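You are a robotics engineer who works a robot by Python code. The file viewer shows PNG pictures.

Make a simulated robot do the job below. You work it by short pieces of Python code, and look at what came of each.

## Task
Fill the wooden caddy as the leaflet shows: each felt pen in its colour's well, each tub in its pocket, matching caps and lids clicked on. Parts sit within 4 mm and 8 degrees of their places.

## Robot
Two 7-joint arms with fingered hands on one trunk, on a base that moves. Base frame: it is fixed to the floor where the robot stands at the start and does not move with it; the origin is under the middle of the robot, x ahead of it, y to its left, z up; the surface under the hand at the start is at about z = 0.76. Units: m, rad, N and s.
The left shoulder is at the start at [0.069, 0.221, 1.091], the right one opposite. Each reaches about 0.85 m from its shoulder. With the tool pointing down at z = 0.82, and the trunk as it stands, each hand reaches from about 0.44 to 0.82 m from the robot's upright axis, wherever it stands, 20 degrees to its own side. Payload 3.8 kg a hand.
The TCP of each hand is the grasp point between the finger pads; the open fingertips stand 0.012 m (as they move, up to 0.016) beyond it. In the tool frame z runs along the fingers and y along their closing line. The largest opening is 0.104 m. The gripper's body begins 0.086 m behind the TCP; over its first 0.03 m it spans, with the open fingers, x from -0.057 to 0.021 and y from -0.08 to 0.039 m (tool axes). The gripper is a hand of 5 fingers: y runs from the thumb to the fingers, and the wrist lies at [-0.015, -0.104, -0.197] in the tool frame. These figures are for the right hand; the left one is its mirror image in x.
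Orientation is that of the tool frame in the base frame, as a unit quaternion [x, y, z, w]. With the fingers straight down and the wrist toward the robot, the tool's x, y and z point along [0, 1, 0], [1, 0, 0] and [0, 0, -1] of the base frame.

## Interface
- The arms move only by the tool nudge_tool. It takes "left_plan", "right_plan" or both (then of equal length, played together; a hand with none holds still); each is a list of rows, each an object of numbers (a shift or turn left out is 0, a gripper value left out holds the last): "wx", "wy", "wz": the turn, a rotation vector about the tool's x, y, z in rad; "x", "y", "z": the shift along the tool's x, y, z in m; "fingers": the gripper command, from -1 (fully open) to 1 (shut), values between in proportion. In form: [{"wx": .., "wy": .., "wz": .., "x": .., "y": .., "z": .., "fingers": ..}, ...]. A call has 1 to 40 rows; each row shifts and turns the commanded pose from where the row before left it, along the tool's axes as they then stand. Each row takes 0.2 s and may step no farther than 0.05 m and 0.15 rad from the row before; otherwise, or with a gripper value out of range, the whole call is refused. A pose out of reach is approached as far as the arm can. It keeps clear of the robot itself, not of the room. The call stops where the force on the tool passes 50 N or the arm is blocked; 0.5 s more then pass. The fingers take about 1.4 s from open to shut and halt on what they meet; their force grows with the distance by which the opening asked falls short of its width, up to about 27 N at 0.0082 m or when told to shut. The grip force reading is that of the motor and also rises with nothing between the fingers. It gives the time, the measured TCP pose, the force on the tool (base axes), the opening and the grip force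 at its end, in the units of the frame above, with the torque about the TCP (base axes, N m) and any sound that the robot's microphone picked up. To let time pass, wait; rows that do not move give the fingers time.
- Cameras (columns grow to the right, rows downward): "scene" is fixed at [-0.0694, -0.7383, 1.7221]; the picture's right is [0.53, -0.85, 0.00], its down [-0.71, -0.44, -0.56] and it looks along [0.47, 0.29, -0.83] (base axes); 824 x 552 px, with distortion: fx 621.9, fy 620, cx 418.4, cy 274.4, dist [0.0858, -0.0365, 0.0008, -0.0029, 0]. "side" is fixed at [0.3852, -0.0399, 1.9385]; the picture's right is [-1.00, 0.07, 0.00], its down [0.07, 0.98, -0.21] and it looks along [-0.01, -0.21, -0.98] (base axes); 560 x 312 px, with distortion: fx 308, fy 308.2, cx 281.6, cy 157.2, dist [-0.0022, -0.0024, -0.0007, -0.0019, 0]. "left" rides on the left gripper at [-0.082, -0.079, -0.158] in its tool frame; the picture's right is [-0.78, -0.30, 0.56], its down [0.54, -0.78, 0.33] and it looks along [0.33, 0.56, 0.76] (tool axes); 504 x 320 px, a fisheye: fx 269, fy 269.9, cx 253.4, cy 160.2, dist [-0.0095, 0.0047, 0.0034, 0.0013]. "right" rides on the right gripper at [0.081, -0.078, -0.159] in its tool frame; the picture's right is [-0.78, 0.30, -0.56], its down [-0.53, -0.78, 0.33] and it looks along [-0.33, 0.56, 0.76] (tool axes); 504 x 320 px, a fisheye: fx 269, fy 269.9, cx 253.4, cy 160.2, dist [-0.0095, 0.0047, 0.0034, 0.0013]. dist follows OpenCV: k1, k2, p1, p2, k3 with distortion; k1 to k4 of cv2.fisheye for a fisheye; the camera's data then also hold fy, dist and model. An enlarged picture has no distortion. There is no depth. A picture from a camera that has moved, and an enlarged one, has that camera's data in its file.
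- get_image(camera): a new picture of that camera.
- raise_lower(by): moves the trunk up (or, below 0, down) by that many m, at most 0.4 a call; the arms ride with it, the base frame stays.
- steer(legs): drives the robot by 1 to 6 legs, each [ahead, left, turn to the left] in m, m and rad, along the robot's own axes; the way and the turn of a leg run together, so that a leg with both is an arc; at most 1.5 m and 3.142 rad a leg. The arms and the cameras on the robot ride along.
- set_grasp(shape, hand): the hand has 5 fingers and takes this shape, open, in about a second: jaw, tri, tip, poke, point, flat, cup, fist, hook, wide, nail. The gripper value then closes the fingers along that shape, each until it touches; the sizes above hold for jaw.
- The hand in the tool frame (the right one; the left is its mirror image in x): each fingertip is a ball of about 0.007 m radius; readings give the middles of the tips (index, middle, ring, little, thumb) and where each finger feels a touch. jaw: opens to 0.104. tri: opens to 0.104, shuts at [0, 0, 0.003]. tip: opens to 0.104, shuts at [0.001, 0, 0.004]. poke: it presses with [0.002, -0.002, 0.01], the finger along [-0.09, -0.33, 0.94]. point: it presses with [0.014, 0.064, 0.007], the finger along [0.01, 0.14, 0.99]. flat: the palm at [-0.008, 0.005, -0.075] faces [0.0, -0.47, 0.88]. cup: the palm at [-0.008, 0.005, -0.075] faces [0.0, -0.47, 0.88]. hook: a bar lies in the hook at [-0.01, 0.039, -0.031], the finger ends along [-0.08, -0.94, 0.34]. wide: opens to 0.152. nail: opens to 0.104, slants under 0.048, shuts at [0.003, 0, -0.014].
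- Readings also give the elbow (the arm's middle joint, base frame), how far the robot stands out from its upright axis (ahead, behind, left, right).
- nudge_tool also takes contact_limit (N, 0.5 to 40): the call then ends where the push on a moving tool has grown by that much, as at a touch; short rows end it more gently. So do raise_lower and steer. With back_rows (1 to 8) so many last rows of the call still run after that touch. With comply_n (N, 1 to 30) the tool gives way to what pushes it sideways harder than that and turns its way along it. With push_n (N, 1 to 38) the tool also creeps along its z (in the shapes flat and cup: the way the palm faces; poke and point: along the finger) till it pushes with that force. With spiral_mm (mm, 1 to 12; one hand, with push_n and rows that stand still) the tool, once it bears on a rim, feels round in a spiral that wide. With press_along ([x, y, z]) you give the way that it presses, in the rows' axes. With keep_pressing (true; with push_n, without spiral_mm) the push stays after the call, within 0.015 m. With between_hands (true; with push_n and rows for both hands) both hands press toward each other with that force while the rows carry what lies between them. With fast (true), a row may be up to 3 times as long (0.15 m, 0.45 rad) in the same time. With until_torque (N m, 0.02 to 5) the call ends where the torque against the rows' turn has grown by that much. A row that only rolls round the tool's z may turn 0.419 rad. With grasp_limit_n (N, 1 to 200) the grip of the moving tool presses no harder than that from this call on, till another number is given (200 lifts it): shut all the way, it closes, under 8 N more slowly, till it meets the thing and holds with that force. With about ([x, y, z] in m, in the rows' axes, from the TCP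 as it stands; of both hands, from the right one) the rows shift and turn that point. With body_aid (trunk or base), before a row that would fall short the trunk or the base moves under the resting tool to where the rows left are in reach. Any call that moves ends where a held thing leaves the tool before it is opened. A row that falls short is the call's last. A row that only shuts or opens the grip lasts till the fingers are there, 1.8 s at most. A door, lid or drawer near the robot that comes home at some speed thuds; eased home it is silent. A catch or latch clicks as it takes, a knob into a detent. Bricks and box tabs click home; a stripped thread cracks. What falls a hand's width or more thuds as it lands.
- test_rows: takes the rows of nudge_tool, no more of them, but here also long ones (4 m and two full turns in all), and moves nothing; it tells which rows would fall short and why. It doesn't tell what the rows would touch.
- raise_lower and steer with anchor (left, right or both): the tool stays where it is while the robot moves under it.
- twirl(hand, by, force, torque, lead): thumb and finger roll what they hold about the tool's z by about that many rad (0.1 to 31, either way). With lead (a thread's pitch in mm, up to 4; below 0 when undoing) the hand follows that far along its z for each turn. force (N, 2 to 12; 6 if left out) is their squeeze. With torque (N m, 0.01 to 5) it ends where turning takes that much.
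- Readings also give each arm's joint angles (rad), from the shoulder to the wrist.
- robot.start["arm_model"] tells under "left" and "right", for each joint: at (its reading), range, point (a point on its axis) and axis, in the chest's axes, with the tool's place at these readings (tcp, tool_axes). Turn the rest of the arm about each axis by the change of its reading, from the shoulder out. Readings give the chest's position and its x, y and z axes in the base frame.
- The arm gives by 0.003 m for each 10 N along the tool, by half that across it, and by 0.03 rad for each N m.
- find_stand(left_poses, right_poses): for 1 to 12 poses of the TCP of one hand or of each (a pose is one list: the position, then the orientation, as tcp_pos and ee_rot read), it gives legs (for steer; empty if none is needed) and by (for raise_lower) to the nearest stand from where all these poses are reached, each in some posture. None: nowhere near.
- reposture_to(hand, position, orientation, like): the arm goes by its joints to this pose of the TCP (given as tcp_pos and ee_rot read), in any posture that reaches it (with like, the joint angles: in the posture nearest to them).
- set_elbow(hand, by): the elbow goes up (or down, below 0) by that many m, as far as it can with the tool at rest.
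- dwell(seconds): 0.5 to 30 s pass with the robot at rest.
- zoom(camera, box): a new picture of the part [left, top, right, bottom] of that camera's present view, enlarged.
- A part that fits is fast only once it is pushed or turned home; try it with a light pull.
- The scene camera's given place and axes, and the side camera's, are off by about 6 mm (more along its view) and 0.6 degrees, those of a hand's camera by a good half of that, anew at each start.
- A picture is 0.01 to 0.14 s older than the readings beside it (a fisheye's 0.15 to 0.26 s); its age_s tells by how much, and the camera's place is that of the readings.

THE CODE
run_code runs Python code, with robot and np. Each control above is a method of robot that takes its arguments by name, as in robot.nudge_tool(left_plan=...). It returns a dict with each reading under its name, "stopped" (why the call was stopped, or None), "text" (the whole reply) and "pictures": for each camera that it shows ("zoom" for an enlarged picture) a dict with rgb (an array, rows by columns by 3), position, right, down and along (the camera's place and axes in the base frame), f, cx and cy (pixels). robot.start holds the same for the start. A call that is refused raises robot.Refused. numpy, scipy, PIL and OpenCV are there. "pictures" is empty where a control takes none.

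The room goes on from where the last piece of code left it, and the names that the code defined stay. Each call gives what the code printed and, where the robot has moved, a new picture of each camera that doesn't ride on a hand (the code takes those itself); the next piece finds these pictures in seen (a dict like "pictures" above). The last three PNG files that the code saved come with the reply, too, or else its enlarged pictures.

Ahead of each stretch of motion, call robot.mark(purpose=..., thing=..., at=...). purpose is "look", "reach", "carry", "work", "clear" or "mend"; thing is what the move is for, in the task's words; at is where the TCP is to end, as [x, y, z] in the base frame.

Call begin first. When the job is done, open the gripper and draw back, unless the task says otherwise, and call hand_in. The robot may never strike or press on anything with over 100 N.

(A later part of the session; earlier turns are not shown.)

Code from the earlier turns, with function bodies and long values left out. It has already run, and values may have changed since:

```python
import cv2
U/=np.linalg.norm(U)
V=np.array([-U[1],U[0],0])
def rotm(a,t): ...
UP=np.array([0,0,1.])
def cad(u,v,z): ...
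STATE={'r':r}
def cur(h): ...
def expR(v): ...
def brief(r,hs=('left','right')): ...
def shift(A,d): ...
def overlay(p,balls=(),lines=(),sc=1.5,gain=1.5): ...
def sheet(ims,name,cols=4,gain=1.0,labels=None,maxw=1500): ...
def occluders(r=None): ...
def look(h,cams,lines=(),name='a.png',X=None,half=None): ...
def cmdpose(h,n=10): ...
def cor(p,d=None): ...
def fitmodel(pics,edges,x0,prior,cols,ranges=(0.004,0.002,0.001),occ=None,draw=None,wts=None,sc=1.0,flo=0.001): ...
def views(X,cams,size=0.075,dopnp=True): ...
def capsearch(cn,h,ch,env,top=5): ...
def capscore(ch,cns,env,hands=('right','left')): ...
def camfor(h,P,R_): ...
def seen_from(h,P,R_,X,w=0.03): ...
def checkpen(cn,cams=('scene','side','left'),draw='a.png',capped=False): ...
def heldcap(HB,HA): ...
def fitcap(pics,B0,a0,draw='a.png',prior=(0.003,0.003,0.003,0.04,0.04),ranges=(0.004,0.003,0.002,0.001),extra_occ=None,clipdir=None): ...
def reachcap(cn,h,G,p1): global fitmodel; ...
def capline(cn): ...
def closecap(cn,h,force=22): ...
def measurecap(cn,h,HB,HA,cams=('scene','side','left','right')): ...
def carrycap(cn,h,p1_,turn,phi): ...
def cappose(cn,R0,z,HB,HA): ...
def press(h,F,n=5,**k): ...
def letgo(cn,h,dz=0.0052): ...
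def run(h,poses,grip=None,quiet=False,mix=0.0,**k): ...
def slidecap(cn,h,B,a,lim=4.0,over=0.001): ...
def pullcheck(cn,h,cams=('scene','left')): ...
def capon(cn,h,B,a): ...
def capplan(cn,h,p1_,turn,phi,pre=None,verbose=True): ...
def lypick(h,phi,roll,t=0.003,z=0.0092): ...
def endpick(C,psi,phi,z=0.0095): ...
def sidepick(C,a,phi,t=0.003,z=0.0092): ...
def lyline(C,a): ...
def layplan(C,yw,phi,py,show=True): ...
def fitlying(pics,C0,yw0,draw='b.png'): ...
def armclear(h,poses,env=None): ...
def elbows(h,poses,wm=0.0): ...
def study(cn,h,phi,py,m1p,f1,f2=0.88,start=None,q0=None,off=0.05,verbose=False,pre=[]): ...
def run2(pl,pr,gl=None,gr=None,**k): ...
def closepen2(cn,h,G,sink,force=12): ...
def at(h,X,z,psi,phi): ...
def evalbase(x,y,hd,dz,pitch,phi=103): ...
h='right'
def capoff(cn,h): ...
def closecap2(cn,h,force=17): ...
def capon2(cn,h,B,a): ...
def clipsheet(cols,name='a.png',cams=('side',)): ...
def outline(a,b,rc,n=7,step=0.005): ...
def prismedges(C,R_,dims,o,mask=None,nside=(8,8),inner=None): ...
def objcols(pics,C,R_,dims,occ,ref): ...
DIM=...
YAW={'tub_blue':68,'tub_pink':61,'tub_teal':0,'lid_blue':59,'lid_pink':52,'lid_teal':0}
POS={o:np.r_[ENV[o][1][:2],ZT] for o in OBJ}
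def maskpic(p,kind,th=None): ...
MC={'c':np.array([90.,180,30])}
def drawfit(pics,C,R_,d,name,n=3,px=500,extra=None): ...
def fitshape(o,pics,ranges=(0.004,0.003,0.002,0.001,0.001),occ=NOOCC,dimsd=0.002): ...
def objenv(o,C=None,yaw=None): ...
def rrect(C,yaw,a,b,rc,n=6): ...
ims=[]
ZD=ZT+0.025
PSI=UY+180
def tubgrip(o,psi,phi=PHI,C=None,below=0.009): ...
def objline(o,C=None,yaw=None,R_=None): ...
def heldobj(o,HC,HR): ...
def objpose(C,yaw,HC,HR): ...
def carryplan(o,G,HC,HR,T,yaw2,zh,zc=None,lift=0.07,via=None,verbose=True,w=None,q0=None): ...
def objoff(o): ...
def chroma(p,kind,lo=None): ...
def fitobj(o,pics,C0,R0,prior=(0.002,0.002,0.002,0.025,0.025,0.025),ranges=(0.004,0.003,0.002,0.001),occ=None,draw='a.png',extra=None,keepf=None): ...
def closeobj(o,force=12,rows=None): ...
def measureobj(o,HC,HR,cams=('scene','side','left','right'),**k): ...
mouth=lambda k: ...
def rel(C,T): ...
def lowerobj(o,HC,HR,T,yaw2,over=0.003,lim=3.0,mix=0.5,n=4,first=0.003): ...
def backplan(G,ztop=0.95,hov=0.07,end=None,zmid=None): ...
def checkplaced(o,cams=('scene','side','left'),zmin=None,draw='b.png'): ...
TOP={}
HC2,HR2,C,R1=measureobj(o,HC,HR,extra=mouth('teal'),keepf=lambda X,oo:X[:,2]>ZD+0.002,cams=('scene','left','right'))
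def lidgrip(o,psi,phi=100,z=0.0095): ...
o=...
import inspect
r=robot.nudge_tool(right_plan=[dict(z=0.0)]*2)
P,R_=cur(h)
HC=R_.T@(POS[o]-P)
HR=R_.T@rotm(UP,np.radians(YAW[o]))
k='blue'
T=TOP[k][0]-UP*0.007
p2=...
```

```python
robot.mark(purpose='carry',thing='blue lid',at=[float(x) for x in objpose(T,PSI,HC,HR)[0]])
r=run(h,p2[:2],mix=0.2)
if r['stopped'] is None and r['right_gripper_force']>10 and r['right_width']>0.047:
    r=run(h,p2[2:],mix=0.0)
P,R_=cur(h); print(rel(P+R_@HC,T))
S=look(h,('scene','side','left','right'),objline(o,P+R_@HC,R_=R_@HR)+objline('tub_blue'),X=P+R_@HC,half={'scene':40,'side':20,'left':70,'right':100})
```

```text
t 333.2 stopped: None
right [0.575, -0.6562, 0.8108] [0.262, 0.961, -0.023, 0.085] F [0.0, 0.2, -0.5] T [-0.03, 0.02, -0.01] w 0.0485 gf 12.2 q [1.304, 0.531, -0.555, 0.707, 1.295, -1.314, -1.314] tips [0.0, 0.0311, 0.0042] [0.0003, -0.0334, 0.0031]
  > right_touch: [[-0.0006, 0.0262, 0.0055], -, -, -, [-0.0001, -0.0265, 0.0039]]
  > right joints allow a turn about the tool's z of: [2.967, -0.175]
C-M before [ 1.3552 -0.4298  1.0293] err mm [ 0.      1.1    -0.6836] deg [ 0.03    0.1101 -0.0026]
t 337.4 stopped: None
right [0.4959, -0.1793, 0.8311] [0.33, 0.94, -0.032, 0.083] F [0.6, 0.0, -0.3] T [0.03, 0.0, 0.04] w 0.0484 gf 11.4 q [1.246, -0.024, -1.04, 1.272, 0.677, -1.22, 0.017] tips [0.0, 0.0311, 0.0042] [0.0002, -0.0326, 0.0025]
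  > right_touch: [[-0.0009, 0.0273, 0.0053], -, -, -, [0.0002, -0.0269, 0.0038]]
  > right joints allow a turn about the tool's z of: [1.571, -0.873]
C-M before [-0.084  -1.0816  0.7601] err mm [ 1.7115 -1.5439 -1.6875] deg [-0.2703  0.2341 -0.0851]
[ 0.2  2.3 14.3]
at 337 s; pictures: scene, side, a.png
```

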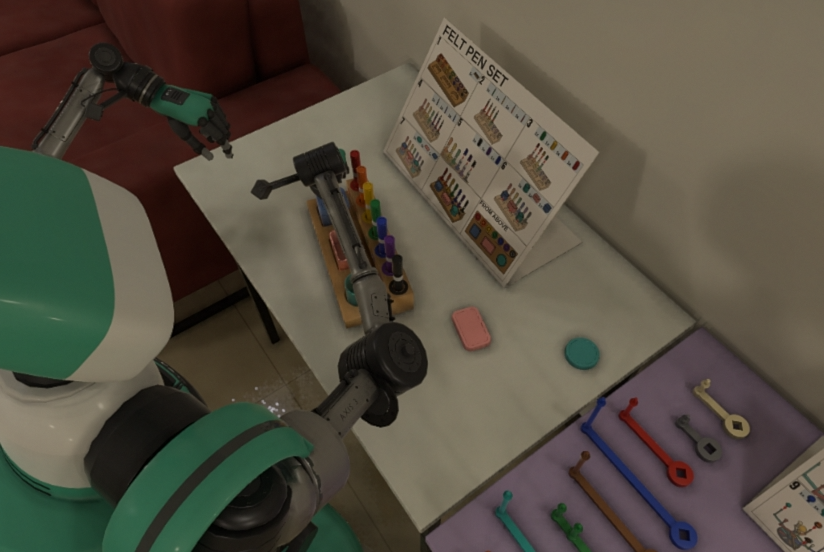

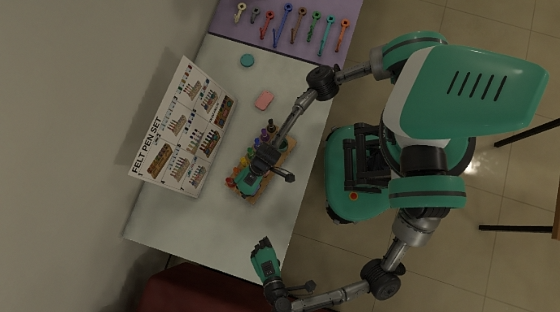

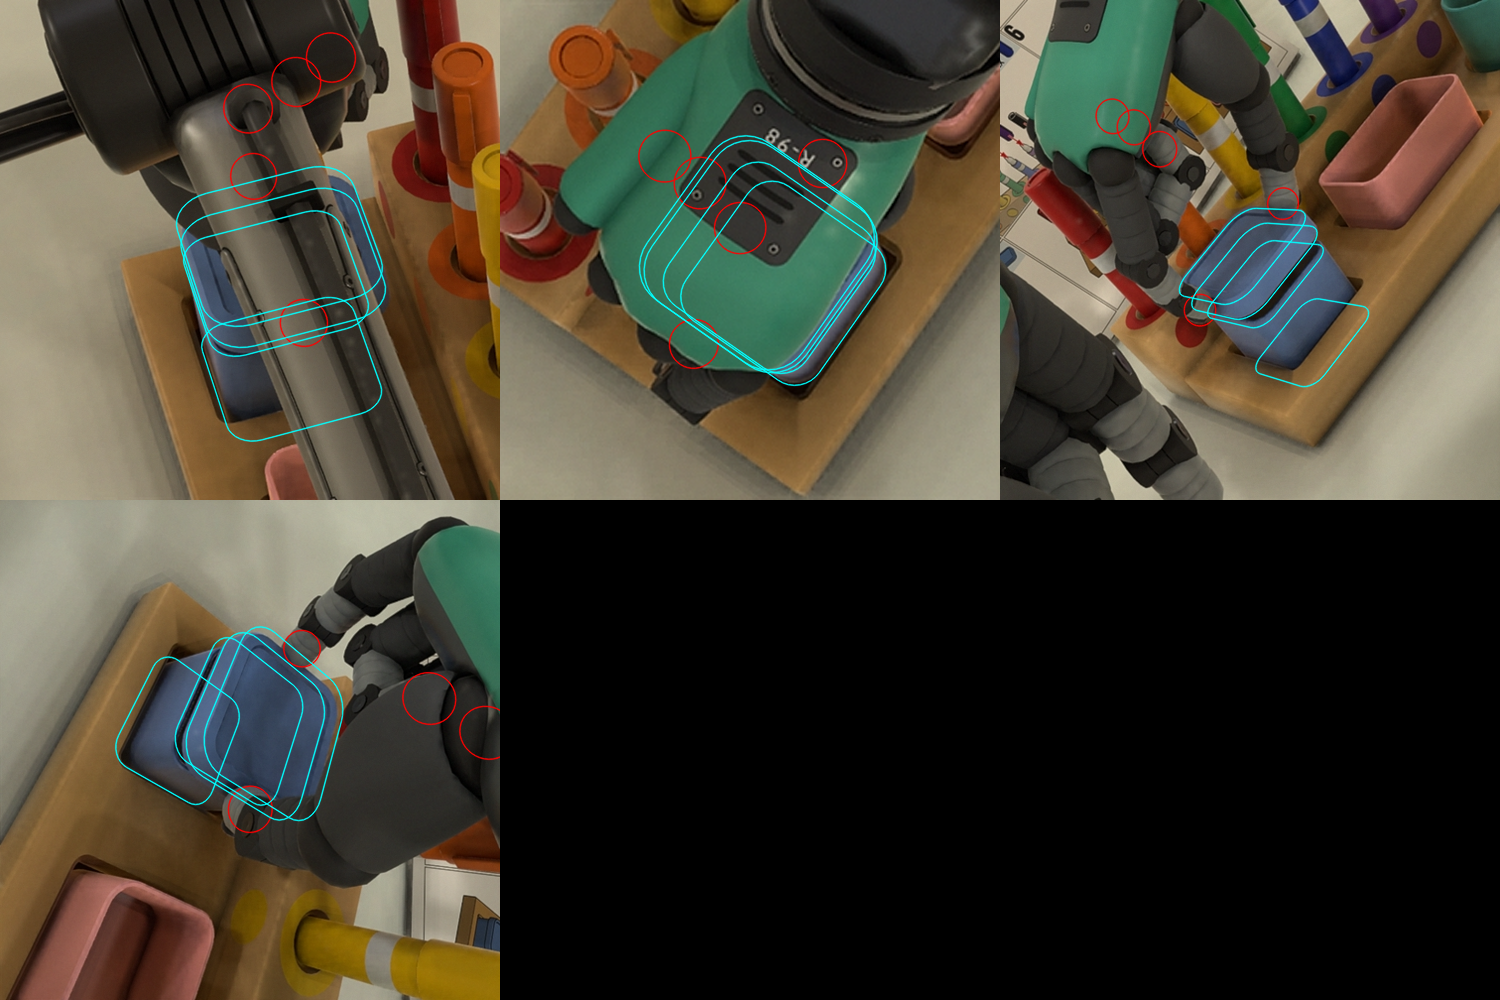

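```python
r=robot.dwell(0.5); STATE['r']=r
P,R_=cur(h); C=P+R_@HC; print(rel(C,T), rel(cmdpose(h)+R_@HC,T))
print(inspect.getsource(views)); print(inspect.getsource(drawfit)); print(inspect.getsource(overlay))
S=views(C,('left','right'),0.055)
ims=[]
for c in S:
    ims.append(overlay(S[c],[],[],sc=750/S[c]['rgb'].shape[0])); ims.append(overlay(S[c],[],objline(o,C,R_=R_@HR)+objline('tub_blue')[1:],sc=750/S[c]['rgb'].shape[0]))
sheet(ims,'a.png',2)
```

```text
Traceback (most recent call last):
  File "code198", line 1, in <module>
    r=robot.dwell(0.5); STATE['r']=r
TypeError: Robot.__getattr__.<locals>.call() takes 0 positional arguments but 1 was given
at 337 s; pictures: none, as the robot has not moved
```

```python
r=robot.dwell(seconds=0.5); STATE['r']=r
P,R_=cur(h); C=P+R_@HC; print(rel(C,T), rel(cmdpose(h)+R_@HC,T))
S=views(C,('left','right'),0.055)
ims=[]
for c in S:
    ims.append(overlay(S[c],[],[],sc=750/S[c]['rgb'].shape[0])); ims.append(overlay(S[c],[],objline(o,C,R_=R_@HR)+objline('tub_blue')[1:],sc=750/S[c]['rgb'].shape[0]))
sheet(ims,'a.png',2)
```

```text
[ 0.2  2.7 14.4] [-1.2  0.9 14.8]
left 12 true-read at TCP mm [ 0.1066  0.0202 -2.2315] rot deg [-0.1151  0.1053 -0.004 ] rms 0.23094843292808237
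too few 0
at 338 s; pictures: scene, side, a.png
```

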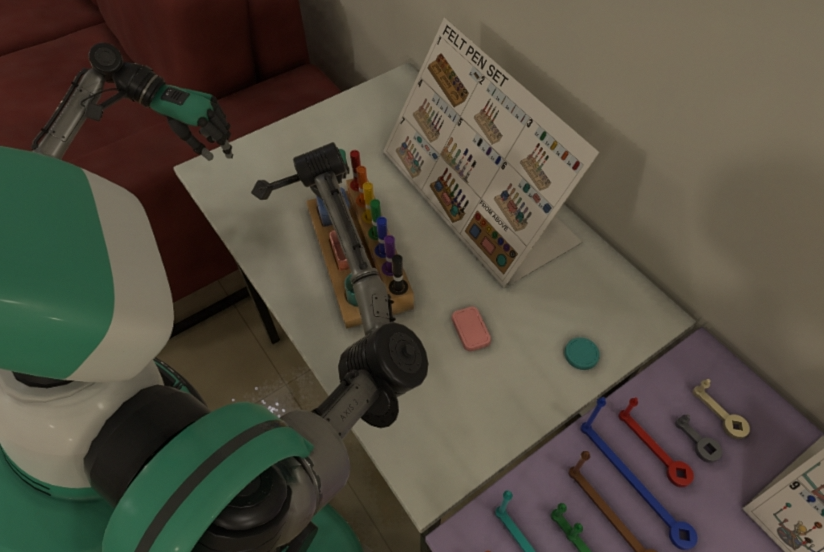

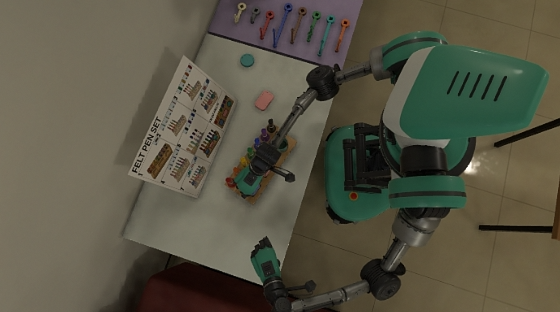

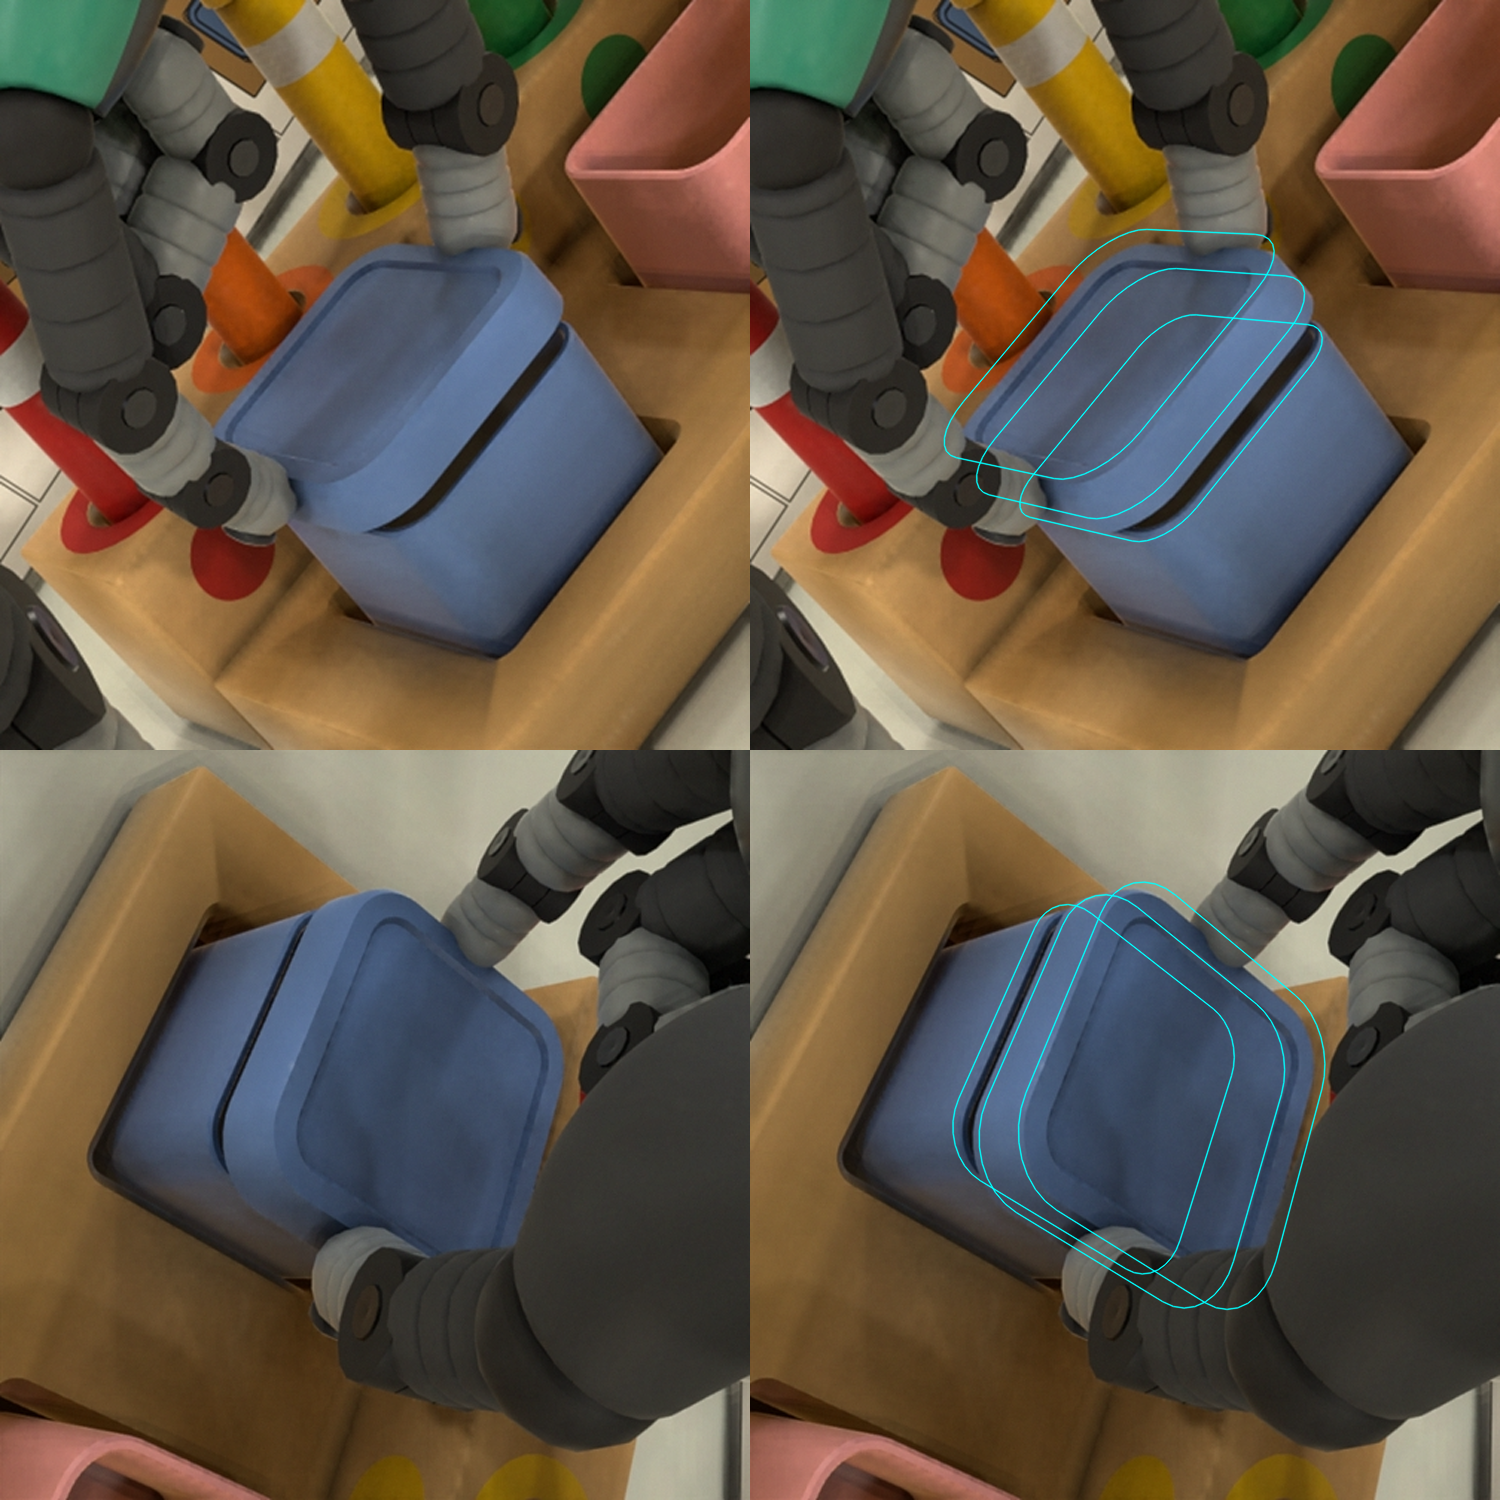

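```python
def fitlid(o,pics,C0,R0,prior=(0.002,0.002,0.002,0.03,0.03,0.025),ranges=(0.003,0.002,0.001,0.0007),draw='a.png',flo=0.002,bottom=True):
    kind=o.split('_')[1]; mp={c:maskpic(p,kind) for c,p in pics.items()}; d=np.array(DIM[o]); dt=np.array(DIM['tub_'+kind]); occ=occluders(); mid=UP*d[3]*0.7
    Rt=TOP[kind][1]; Ct=TOP[kind][0]-Rt@UP*dt[3]
    def un(x): R_=expR(x[3:6])@R0; return C0+R0@mid+x[:3]-R_@mid,R_
    masks={}
    def edges(x,oo):
        k=min(mp,key=lambda c:np.linalg.norm(mp[c]['position']-oo)); X,N,T,f=prismedges(*un(x),d,oo,masks.get(k))
        X2,N2,T2,f2=prismedges(Ct,Rt,dt,oo,masks.get(k+'t'))
        if k not in masks:
            masks[k]=f; masks[k+'t']=f2; kk=np.ones(len(X),bool)
            if not bottom: kk[:len(f)]=~f
            k2=np.zeros(len(X2),bool); k2[len(f2):]=True; k2&=(X2[:,2]>ZD+0.003)&(X2[:,2]<TOP[kind][0][2]-0.008); masks[k+'k']=(kk,k2)
        kk,k2=masks[k+'k']; return np.r_[X[kk],X2[k2]],np.r_[N[kk],N2[k2]],['c']*int(kk.sum()+k2.sum())
    pr=list(prior)
    if kind=='teal': pr[5]=1e-4
    x,info=fitmodel(mp,edges,np.zeros(6),pr,{c:MC for c in mp},ranges,occ,None,flo=flo); C,R_=un(x)
    print(o,info,'shift mm',np.round((C-C0)*1000,1),'rot deg',np.round(np.degrees(x[3:6]),1),'tilt',round(np.degrees(np.arccos(R_[2,2])),1),'yaw',round(np.degrees(np.arctan2(R_[1,0],R_[0,0])),1))
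    print('lid bottom rel. tub top (U,V,z)',rel(C,TOP[kind][0]),'normal (U,V) deg',np.round(np.degrees([R_[:,2]@U,R_[:,2]@V]),1))
    if draw: drawfit(pics,C,R_,d,draw,n=2,px=750,extra=objline('tub_'+kind)[1:])
    return C,R_
C1,R1=fitlid(o,S,C,R_@HR)
for c in S: fitlid(o,{c:S[c]},C,R_@HR,draw=None)
sheet([cv2.resize(maskpic(S[c],'blue')['rgb'],(600,600)) for c in S],'b.png',2)
```

```text
lid_blue n {'left': 38, 'right': 28} inl 0.95 float {'left': [-0.2, 0.0, -0.1], 'right': [-0.2, -0.1, 0.6]} shift mm [ 0.5 -0.1 -3.3] rot deg [-0.8 -0.3 -0.3] tilt 1.0 yaw 50.5
lid bottom rel. tub top (U,V,z) [0.  3.2 4.1] normal (U,V) deg [-0.6 -0.8]
lid_blue n {'left': 39} inl 0.92 float {'left': [-0.2, -0.1, -0.0]} shift mm [-0.5  2.2 -2.1] rot deg [-0.5 -0.1 -0.1] tilt 0.7 yaw 50.8
lid bottom rel. tub top (U,V,z) [-1.2  1.   5.3] normal (U,V) deg [-0.6 -0.5]
lid_blue n {'right': 28} inl 1.00 float {'right': [-0.1, -0.0, -1.0]} shift mm [-0.1 -0.2 -1. ] rot deg [-0.1  0.3 -0.4] tilt 0.5 yaw 50.5
lid bottom rel. tub top (U,V,z) [0.5 2.8 6.4] normal (U,V) deg [-0.5  0.1]
at 338 s; pictures: a.png, b.png
```

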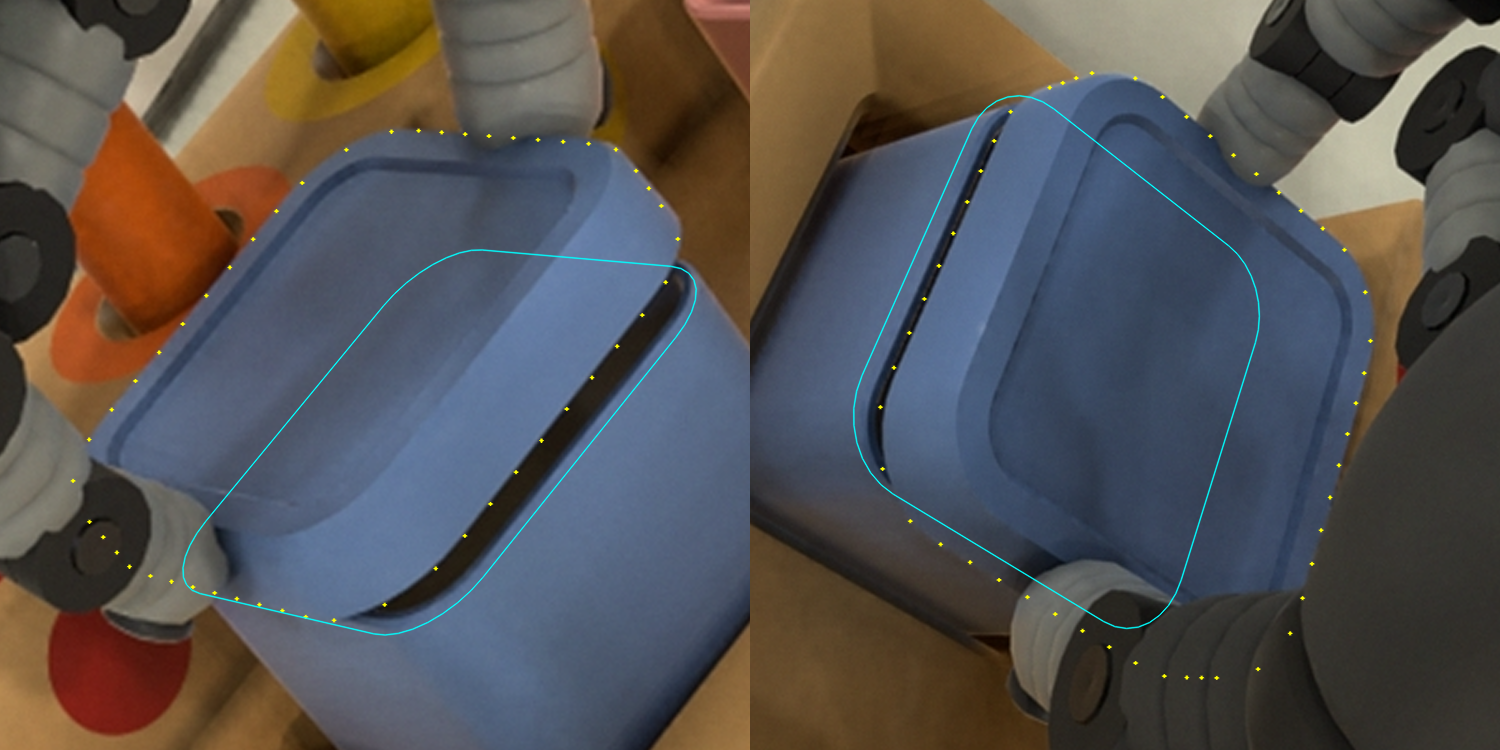

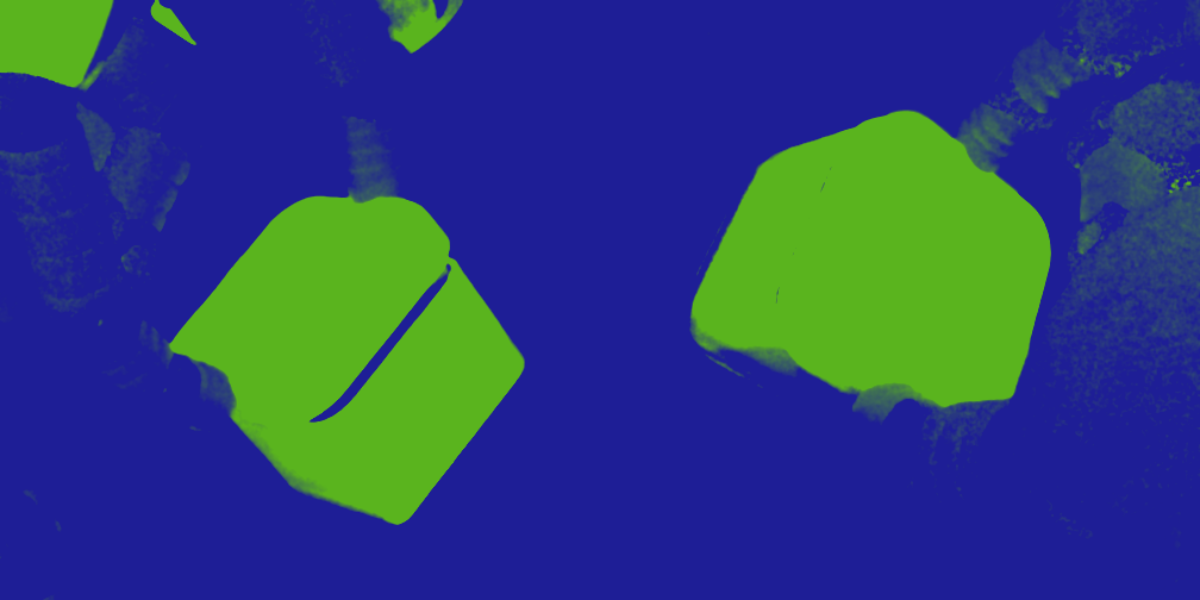

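```python
S=views(C,('scene','side','left','right'),0.055)
C1,R1=fitlid(o,S,C,R_@HR)
P,R_=cur(h); print('commanded lid', rel(cmdpose(h)+R_@HC,TOP['blue'][0]),'measured',rel(P+R_@HC,TOP['blue'][0]))
for c in S: 
    d=cor(S[c])['position']-C; print(c,np.round([d@U,d@V,d[2]],3))
```

```text
left 12 true-read at TCP mm [ 0.106   0.0195 -2.2312] rot deg [-0.115   0.1053 -0.0039] rms 0.23104357719768798
too few 0
lid_blue n {'scene': 26, 'side': 4, 'left': 40, 'right': 29} inl 0.93 float {'left': [-0.1, 0.0, -0.0], 'right': [-0.5, -0.2, 1.1]} shift mm [ 0.3  0.1 -3.1] rot deg [-0.9 -0.1 -0.8] tilt 1.1 yaw 50.0
lid bottom rel. tub top (U,V,z) [-0.1  2.9  4.3] normal (U,V) deg [-0.8 -0.7]
commanded lid [-1.2  0.9  7.8] measured [0.2 2.7 7.4]
scene [ 0.793 -0.095  0.907]
side [-0.041 -0.173  1.121]
left [-0.143 -0.33   0.188]
right [ 0.078 -0.114  0.156]
at 338 s; pictures: scene, side, a.png
```

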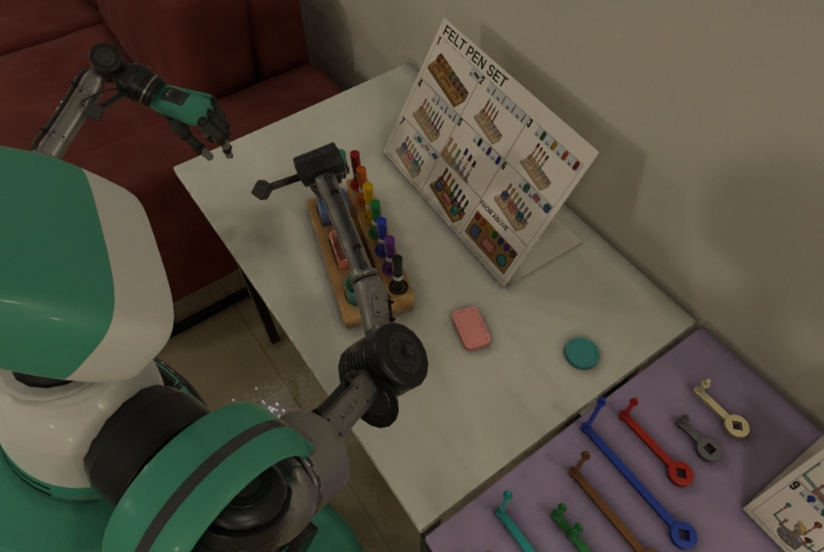

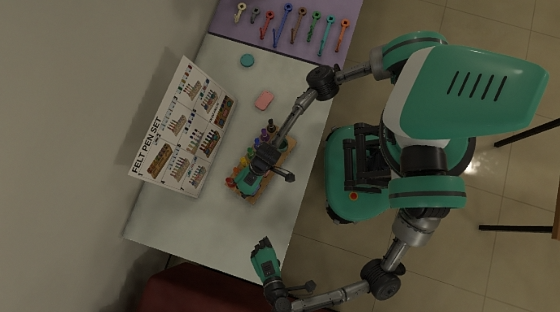

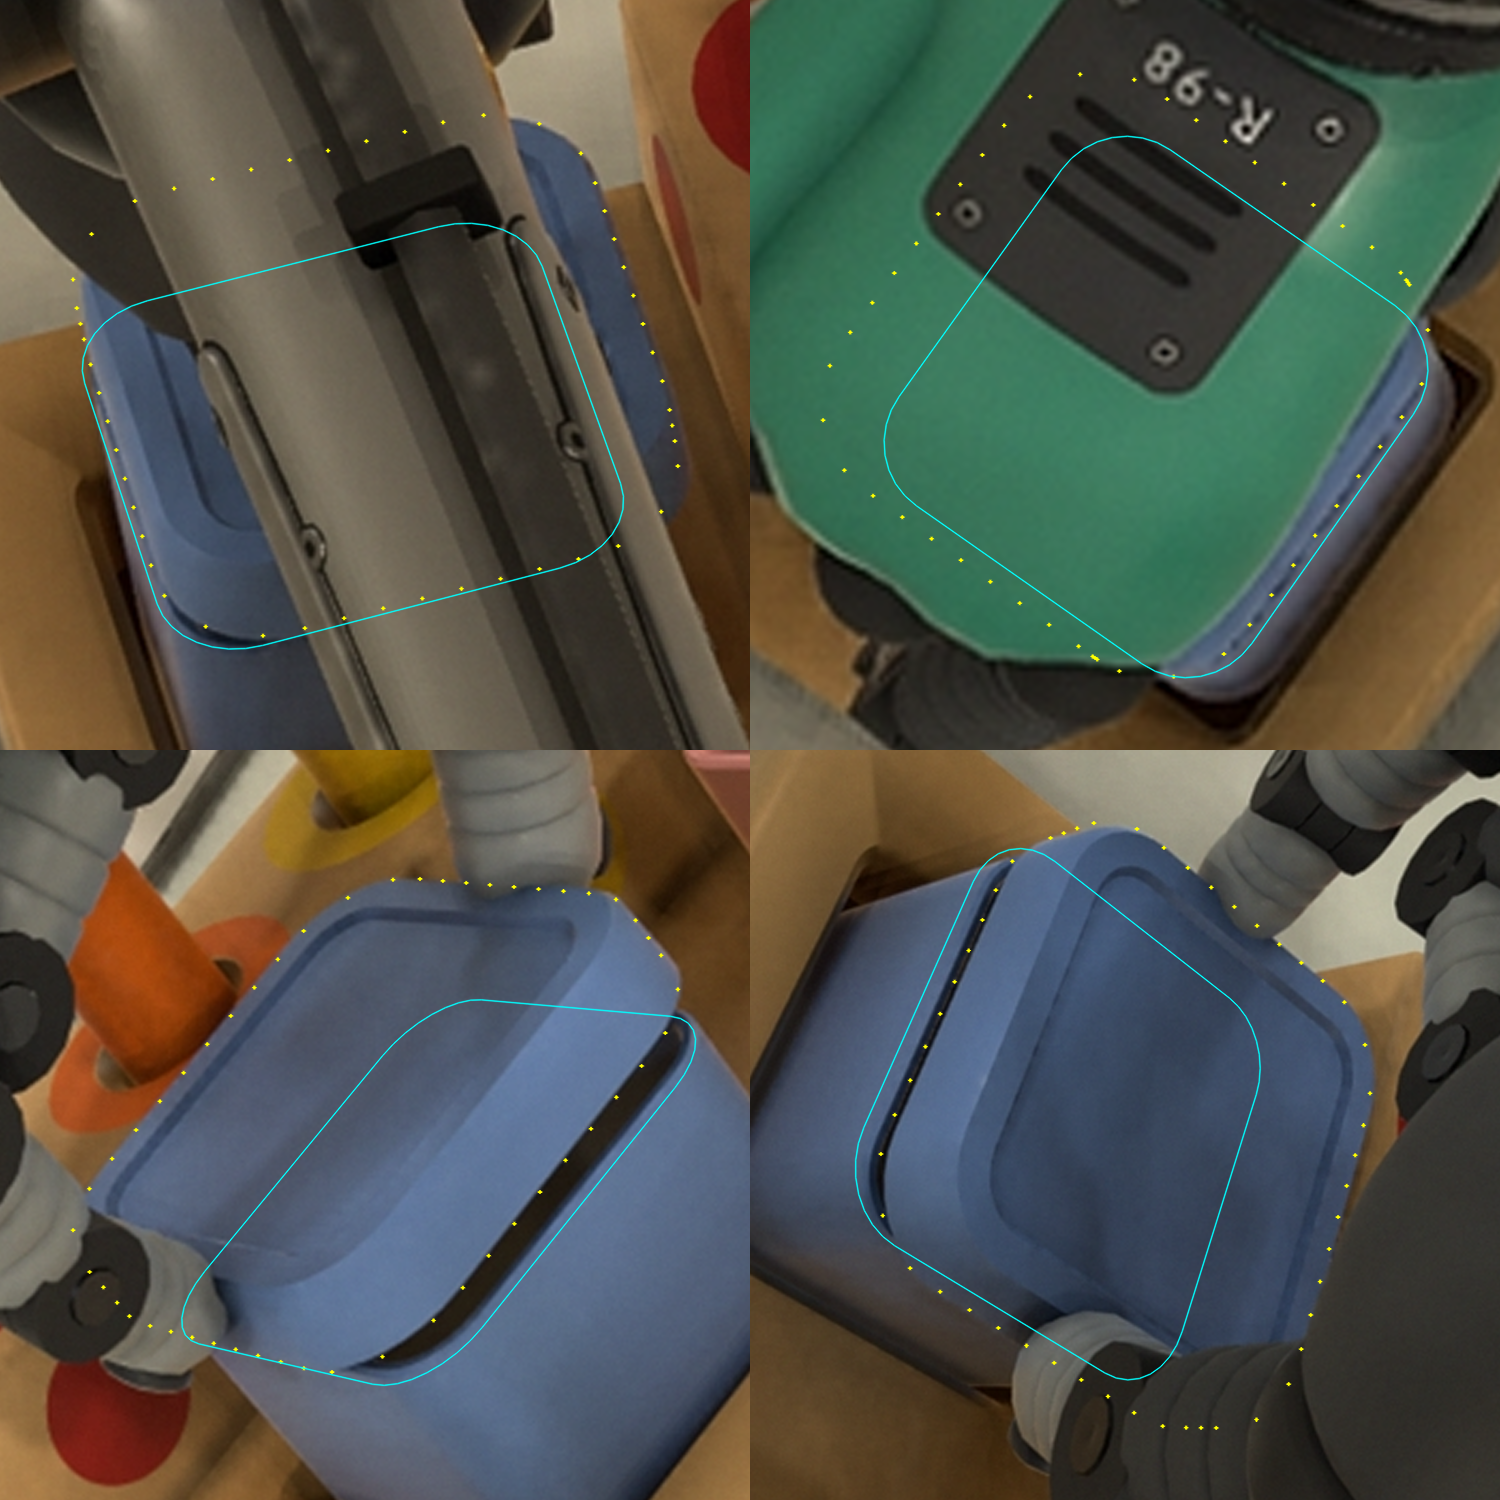

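```python
P,R_=cur(h); HC=R_.T@(C1-P); HR=R_.T@rotm(UP,np.radians(50.3)); Tt=TOP['blue'][0]
A=objpose(Tt+UP*0.002,50.9,HC,HR)
r=run(h,[A,A],mix=0.8)
P,R_=cur(h); print('commanded lid', rel(cmdpose(h)+R_@HC,Tt),'measured',rel(P+R_@HC,Tt))
S=views(P+R_@HC,('scene','side','left','right'),0.055)
C1,R1=fitlid(o,S,P+R_@HC,R_@HR,bottom=False)
```

```text
t 338.4 stopped: None
right [0.4953, -0.1777, 0.8295] [0.328, 0.94, -0.03, 0.084] F [-0.7, -0.6, 0.1] T [-0.01, 0.01, -0.03] w 0.0484 gf 12.0 q [1.239, -0.023, -1.042, 1.278, 0.679, -1.213, 0.01] tips [0.0, 0.0311, 0.0042] [0.0002, -0.0326, 0.0025]
  > right_touch: [[-0.0007, 0.0271, 0.0045], -, -, -, [-0.0002, -0.0279, 0.0042]]
  > right joints allow a turn about the tool's z of: [1.571, -0.873]
C-M before [-0.5083  2.1338  0.3571] err mm [1.3723 0.1601 0.5707] deg [ 0.0728 -0.0138 -0.1217]
commanded lid [-1.2 -1.5  2.2] measured [-1.   1.   2.6]
left 12 true-read at TCP mm [ 0.0571  0.0055 -2.0466] rot deg [-0.104   0.107  -0.0103] rms 0.20317982111568864
too few 0
lid_blue n {'scene': 14, 'side': 0, 'left': 27, 'right': 20} inl 0.95 float {'left': [-0.1, -0.2, 0.1], 'right': [-0.7, -2.6, -0.8]} shift mm [-0.4 -0.2  1.4] rot deg [-0.5  0.5  0.5] tilt 0.6 yaw 51.2
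lid bottom rel. tub top (U,V,z) [-0.6  0.8  4. ] normal (U,V) deg [-0.6  0.1]
at 338 s; pictures: scene, side, a.png
```

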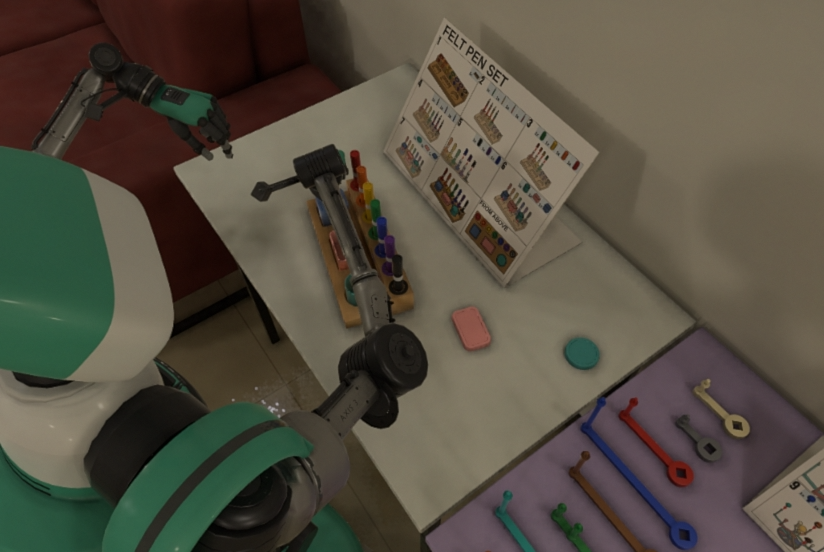

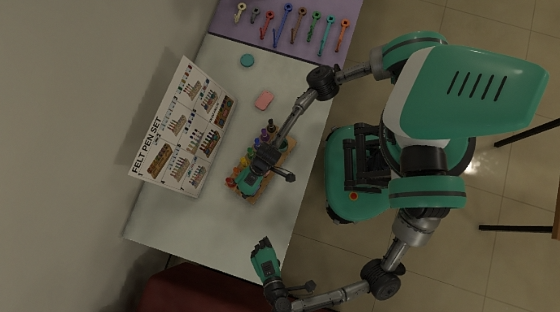

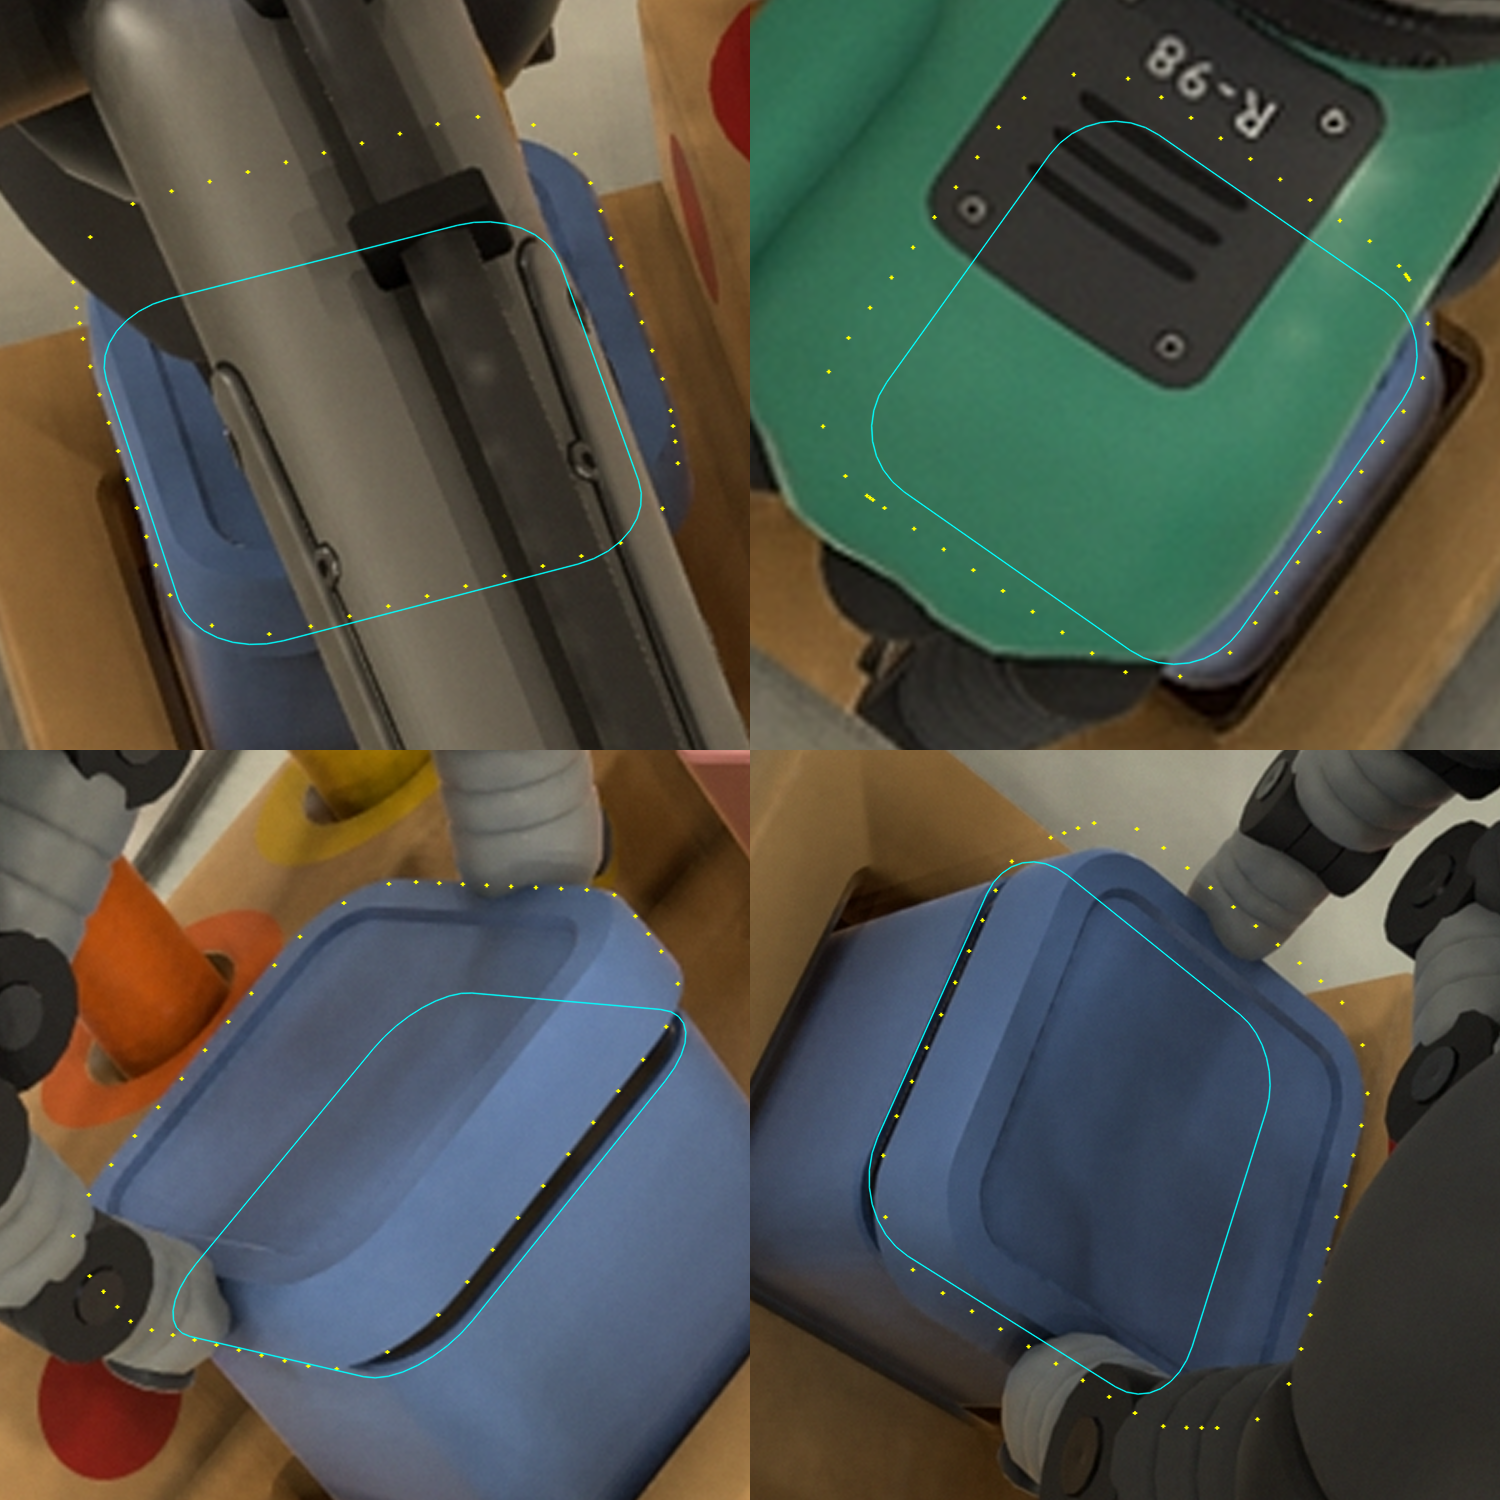

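```python
P,R_=cur(h); A=shift((P,R_),U*0.0007-V*0.0006-UP*0.001)
r=run(h,[A]+[shift(A,-UP*z) for z in (0.002,0.004,0.006,0.008,0.010)],contact_limit=3,mix=1.0)
P,R_=cur(h); print('commanded lid', rel(cmdpose(h)+R_@HC,Tt),'measured',rel(P+R_@HC,Tt))
S=views(P+R_@HC,('scene','side','left','right'),0.055)
C1,R1=fitlid(o,S,P+R_@HC,R_@HR,bottom=False)
```

```text
t 340.5 stopped: stopped in row 6 (right hand): the force on the tool changed by as much as was asked; the commanded pose now lies on the row's line, as far along as the tool got
right [0.4936, -0.1758, 0.8197] [0.328, 0.94, -0.03, 0.084] F [0.4, -1.1, 1.3] T [0.0, -0.02, 0.0] w 0.0483 gf 12.2 q [1.227, -0.023, -1.049, 1.274, 0.668, -1.199, 0.012] tips [0.0, 0.0311, 0.0042] [0.0004, -0.033, 0.0023]
  > right_touch: [[0.0, 0.0269, 0.004], -, -, -, [0.0001, -0.0282, 0.0041]]
  > right joints allow a turn about the tool's z of: [1.396, -0.873]
  > stopped in row 6 (right hand): the force on the tool changed by as much as was asked; the commanded pose now lies on the row's line, as far along as the tool got
C-M before [-1.7555  1.6813 -0.3687] err mm [-0.7937  2.0693  1.2   ] deg [0. 0. 0.]
commanded lid [-0.4 -2.2 -7.2] measured [-1.4 -1.6 -7.2]
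left 12 true-read at TCP mm [ 0.0263  0.0894 -2.3104] rot deg [-0.1175  0.0962  0.0007] rms 0.21177331601555416
too few 0
lid_blue n {'scene': 15, 'side': 0, 'left': 23, 'right': 19} inl 0.95 float {'left': [-0.1, -0.1, 0.1], 'right': [-0.5, -0.6, 0.4]} shift mm [-0.1 -1.8  1.7] rot deg [-0.8 -0.4  0.4] tilt 0.9 yaw 51.2
lid bottom rel. tub top (U,V,z) [ 0.1 -0.5 -5.5] normal (U,V) deg [-0.3 -0.8]
at 340 s; pictures: scene, side, a.png
```

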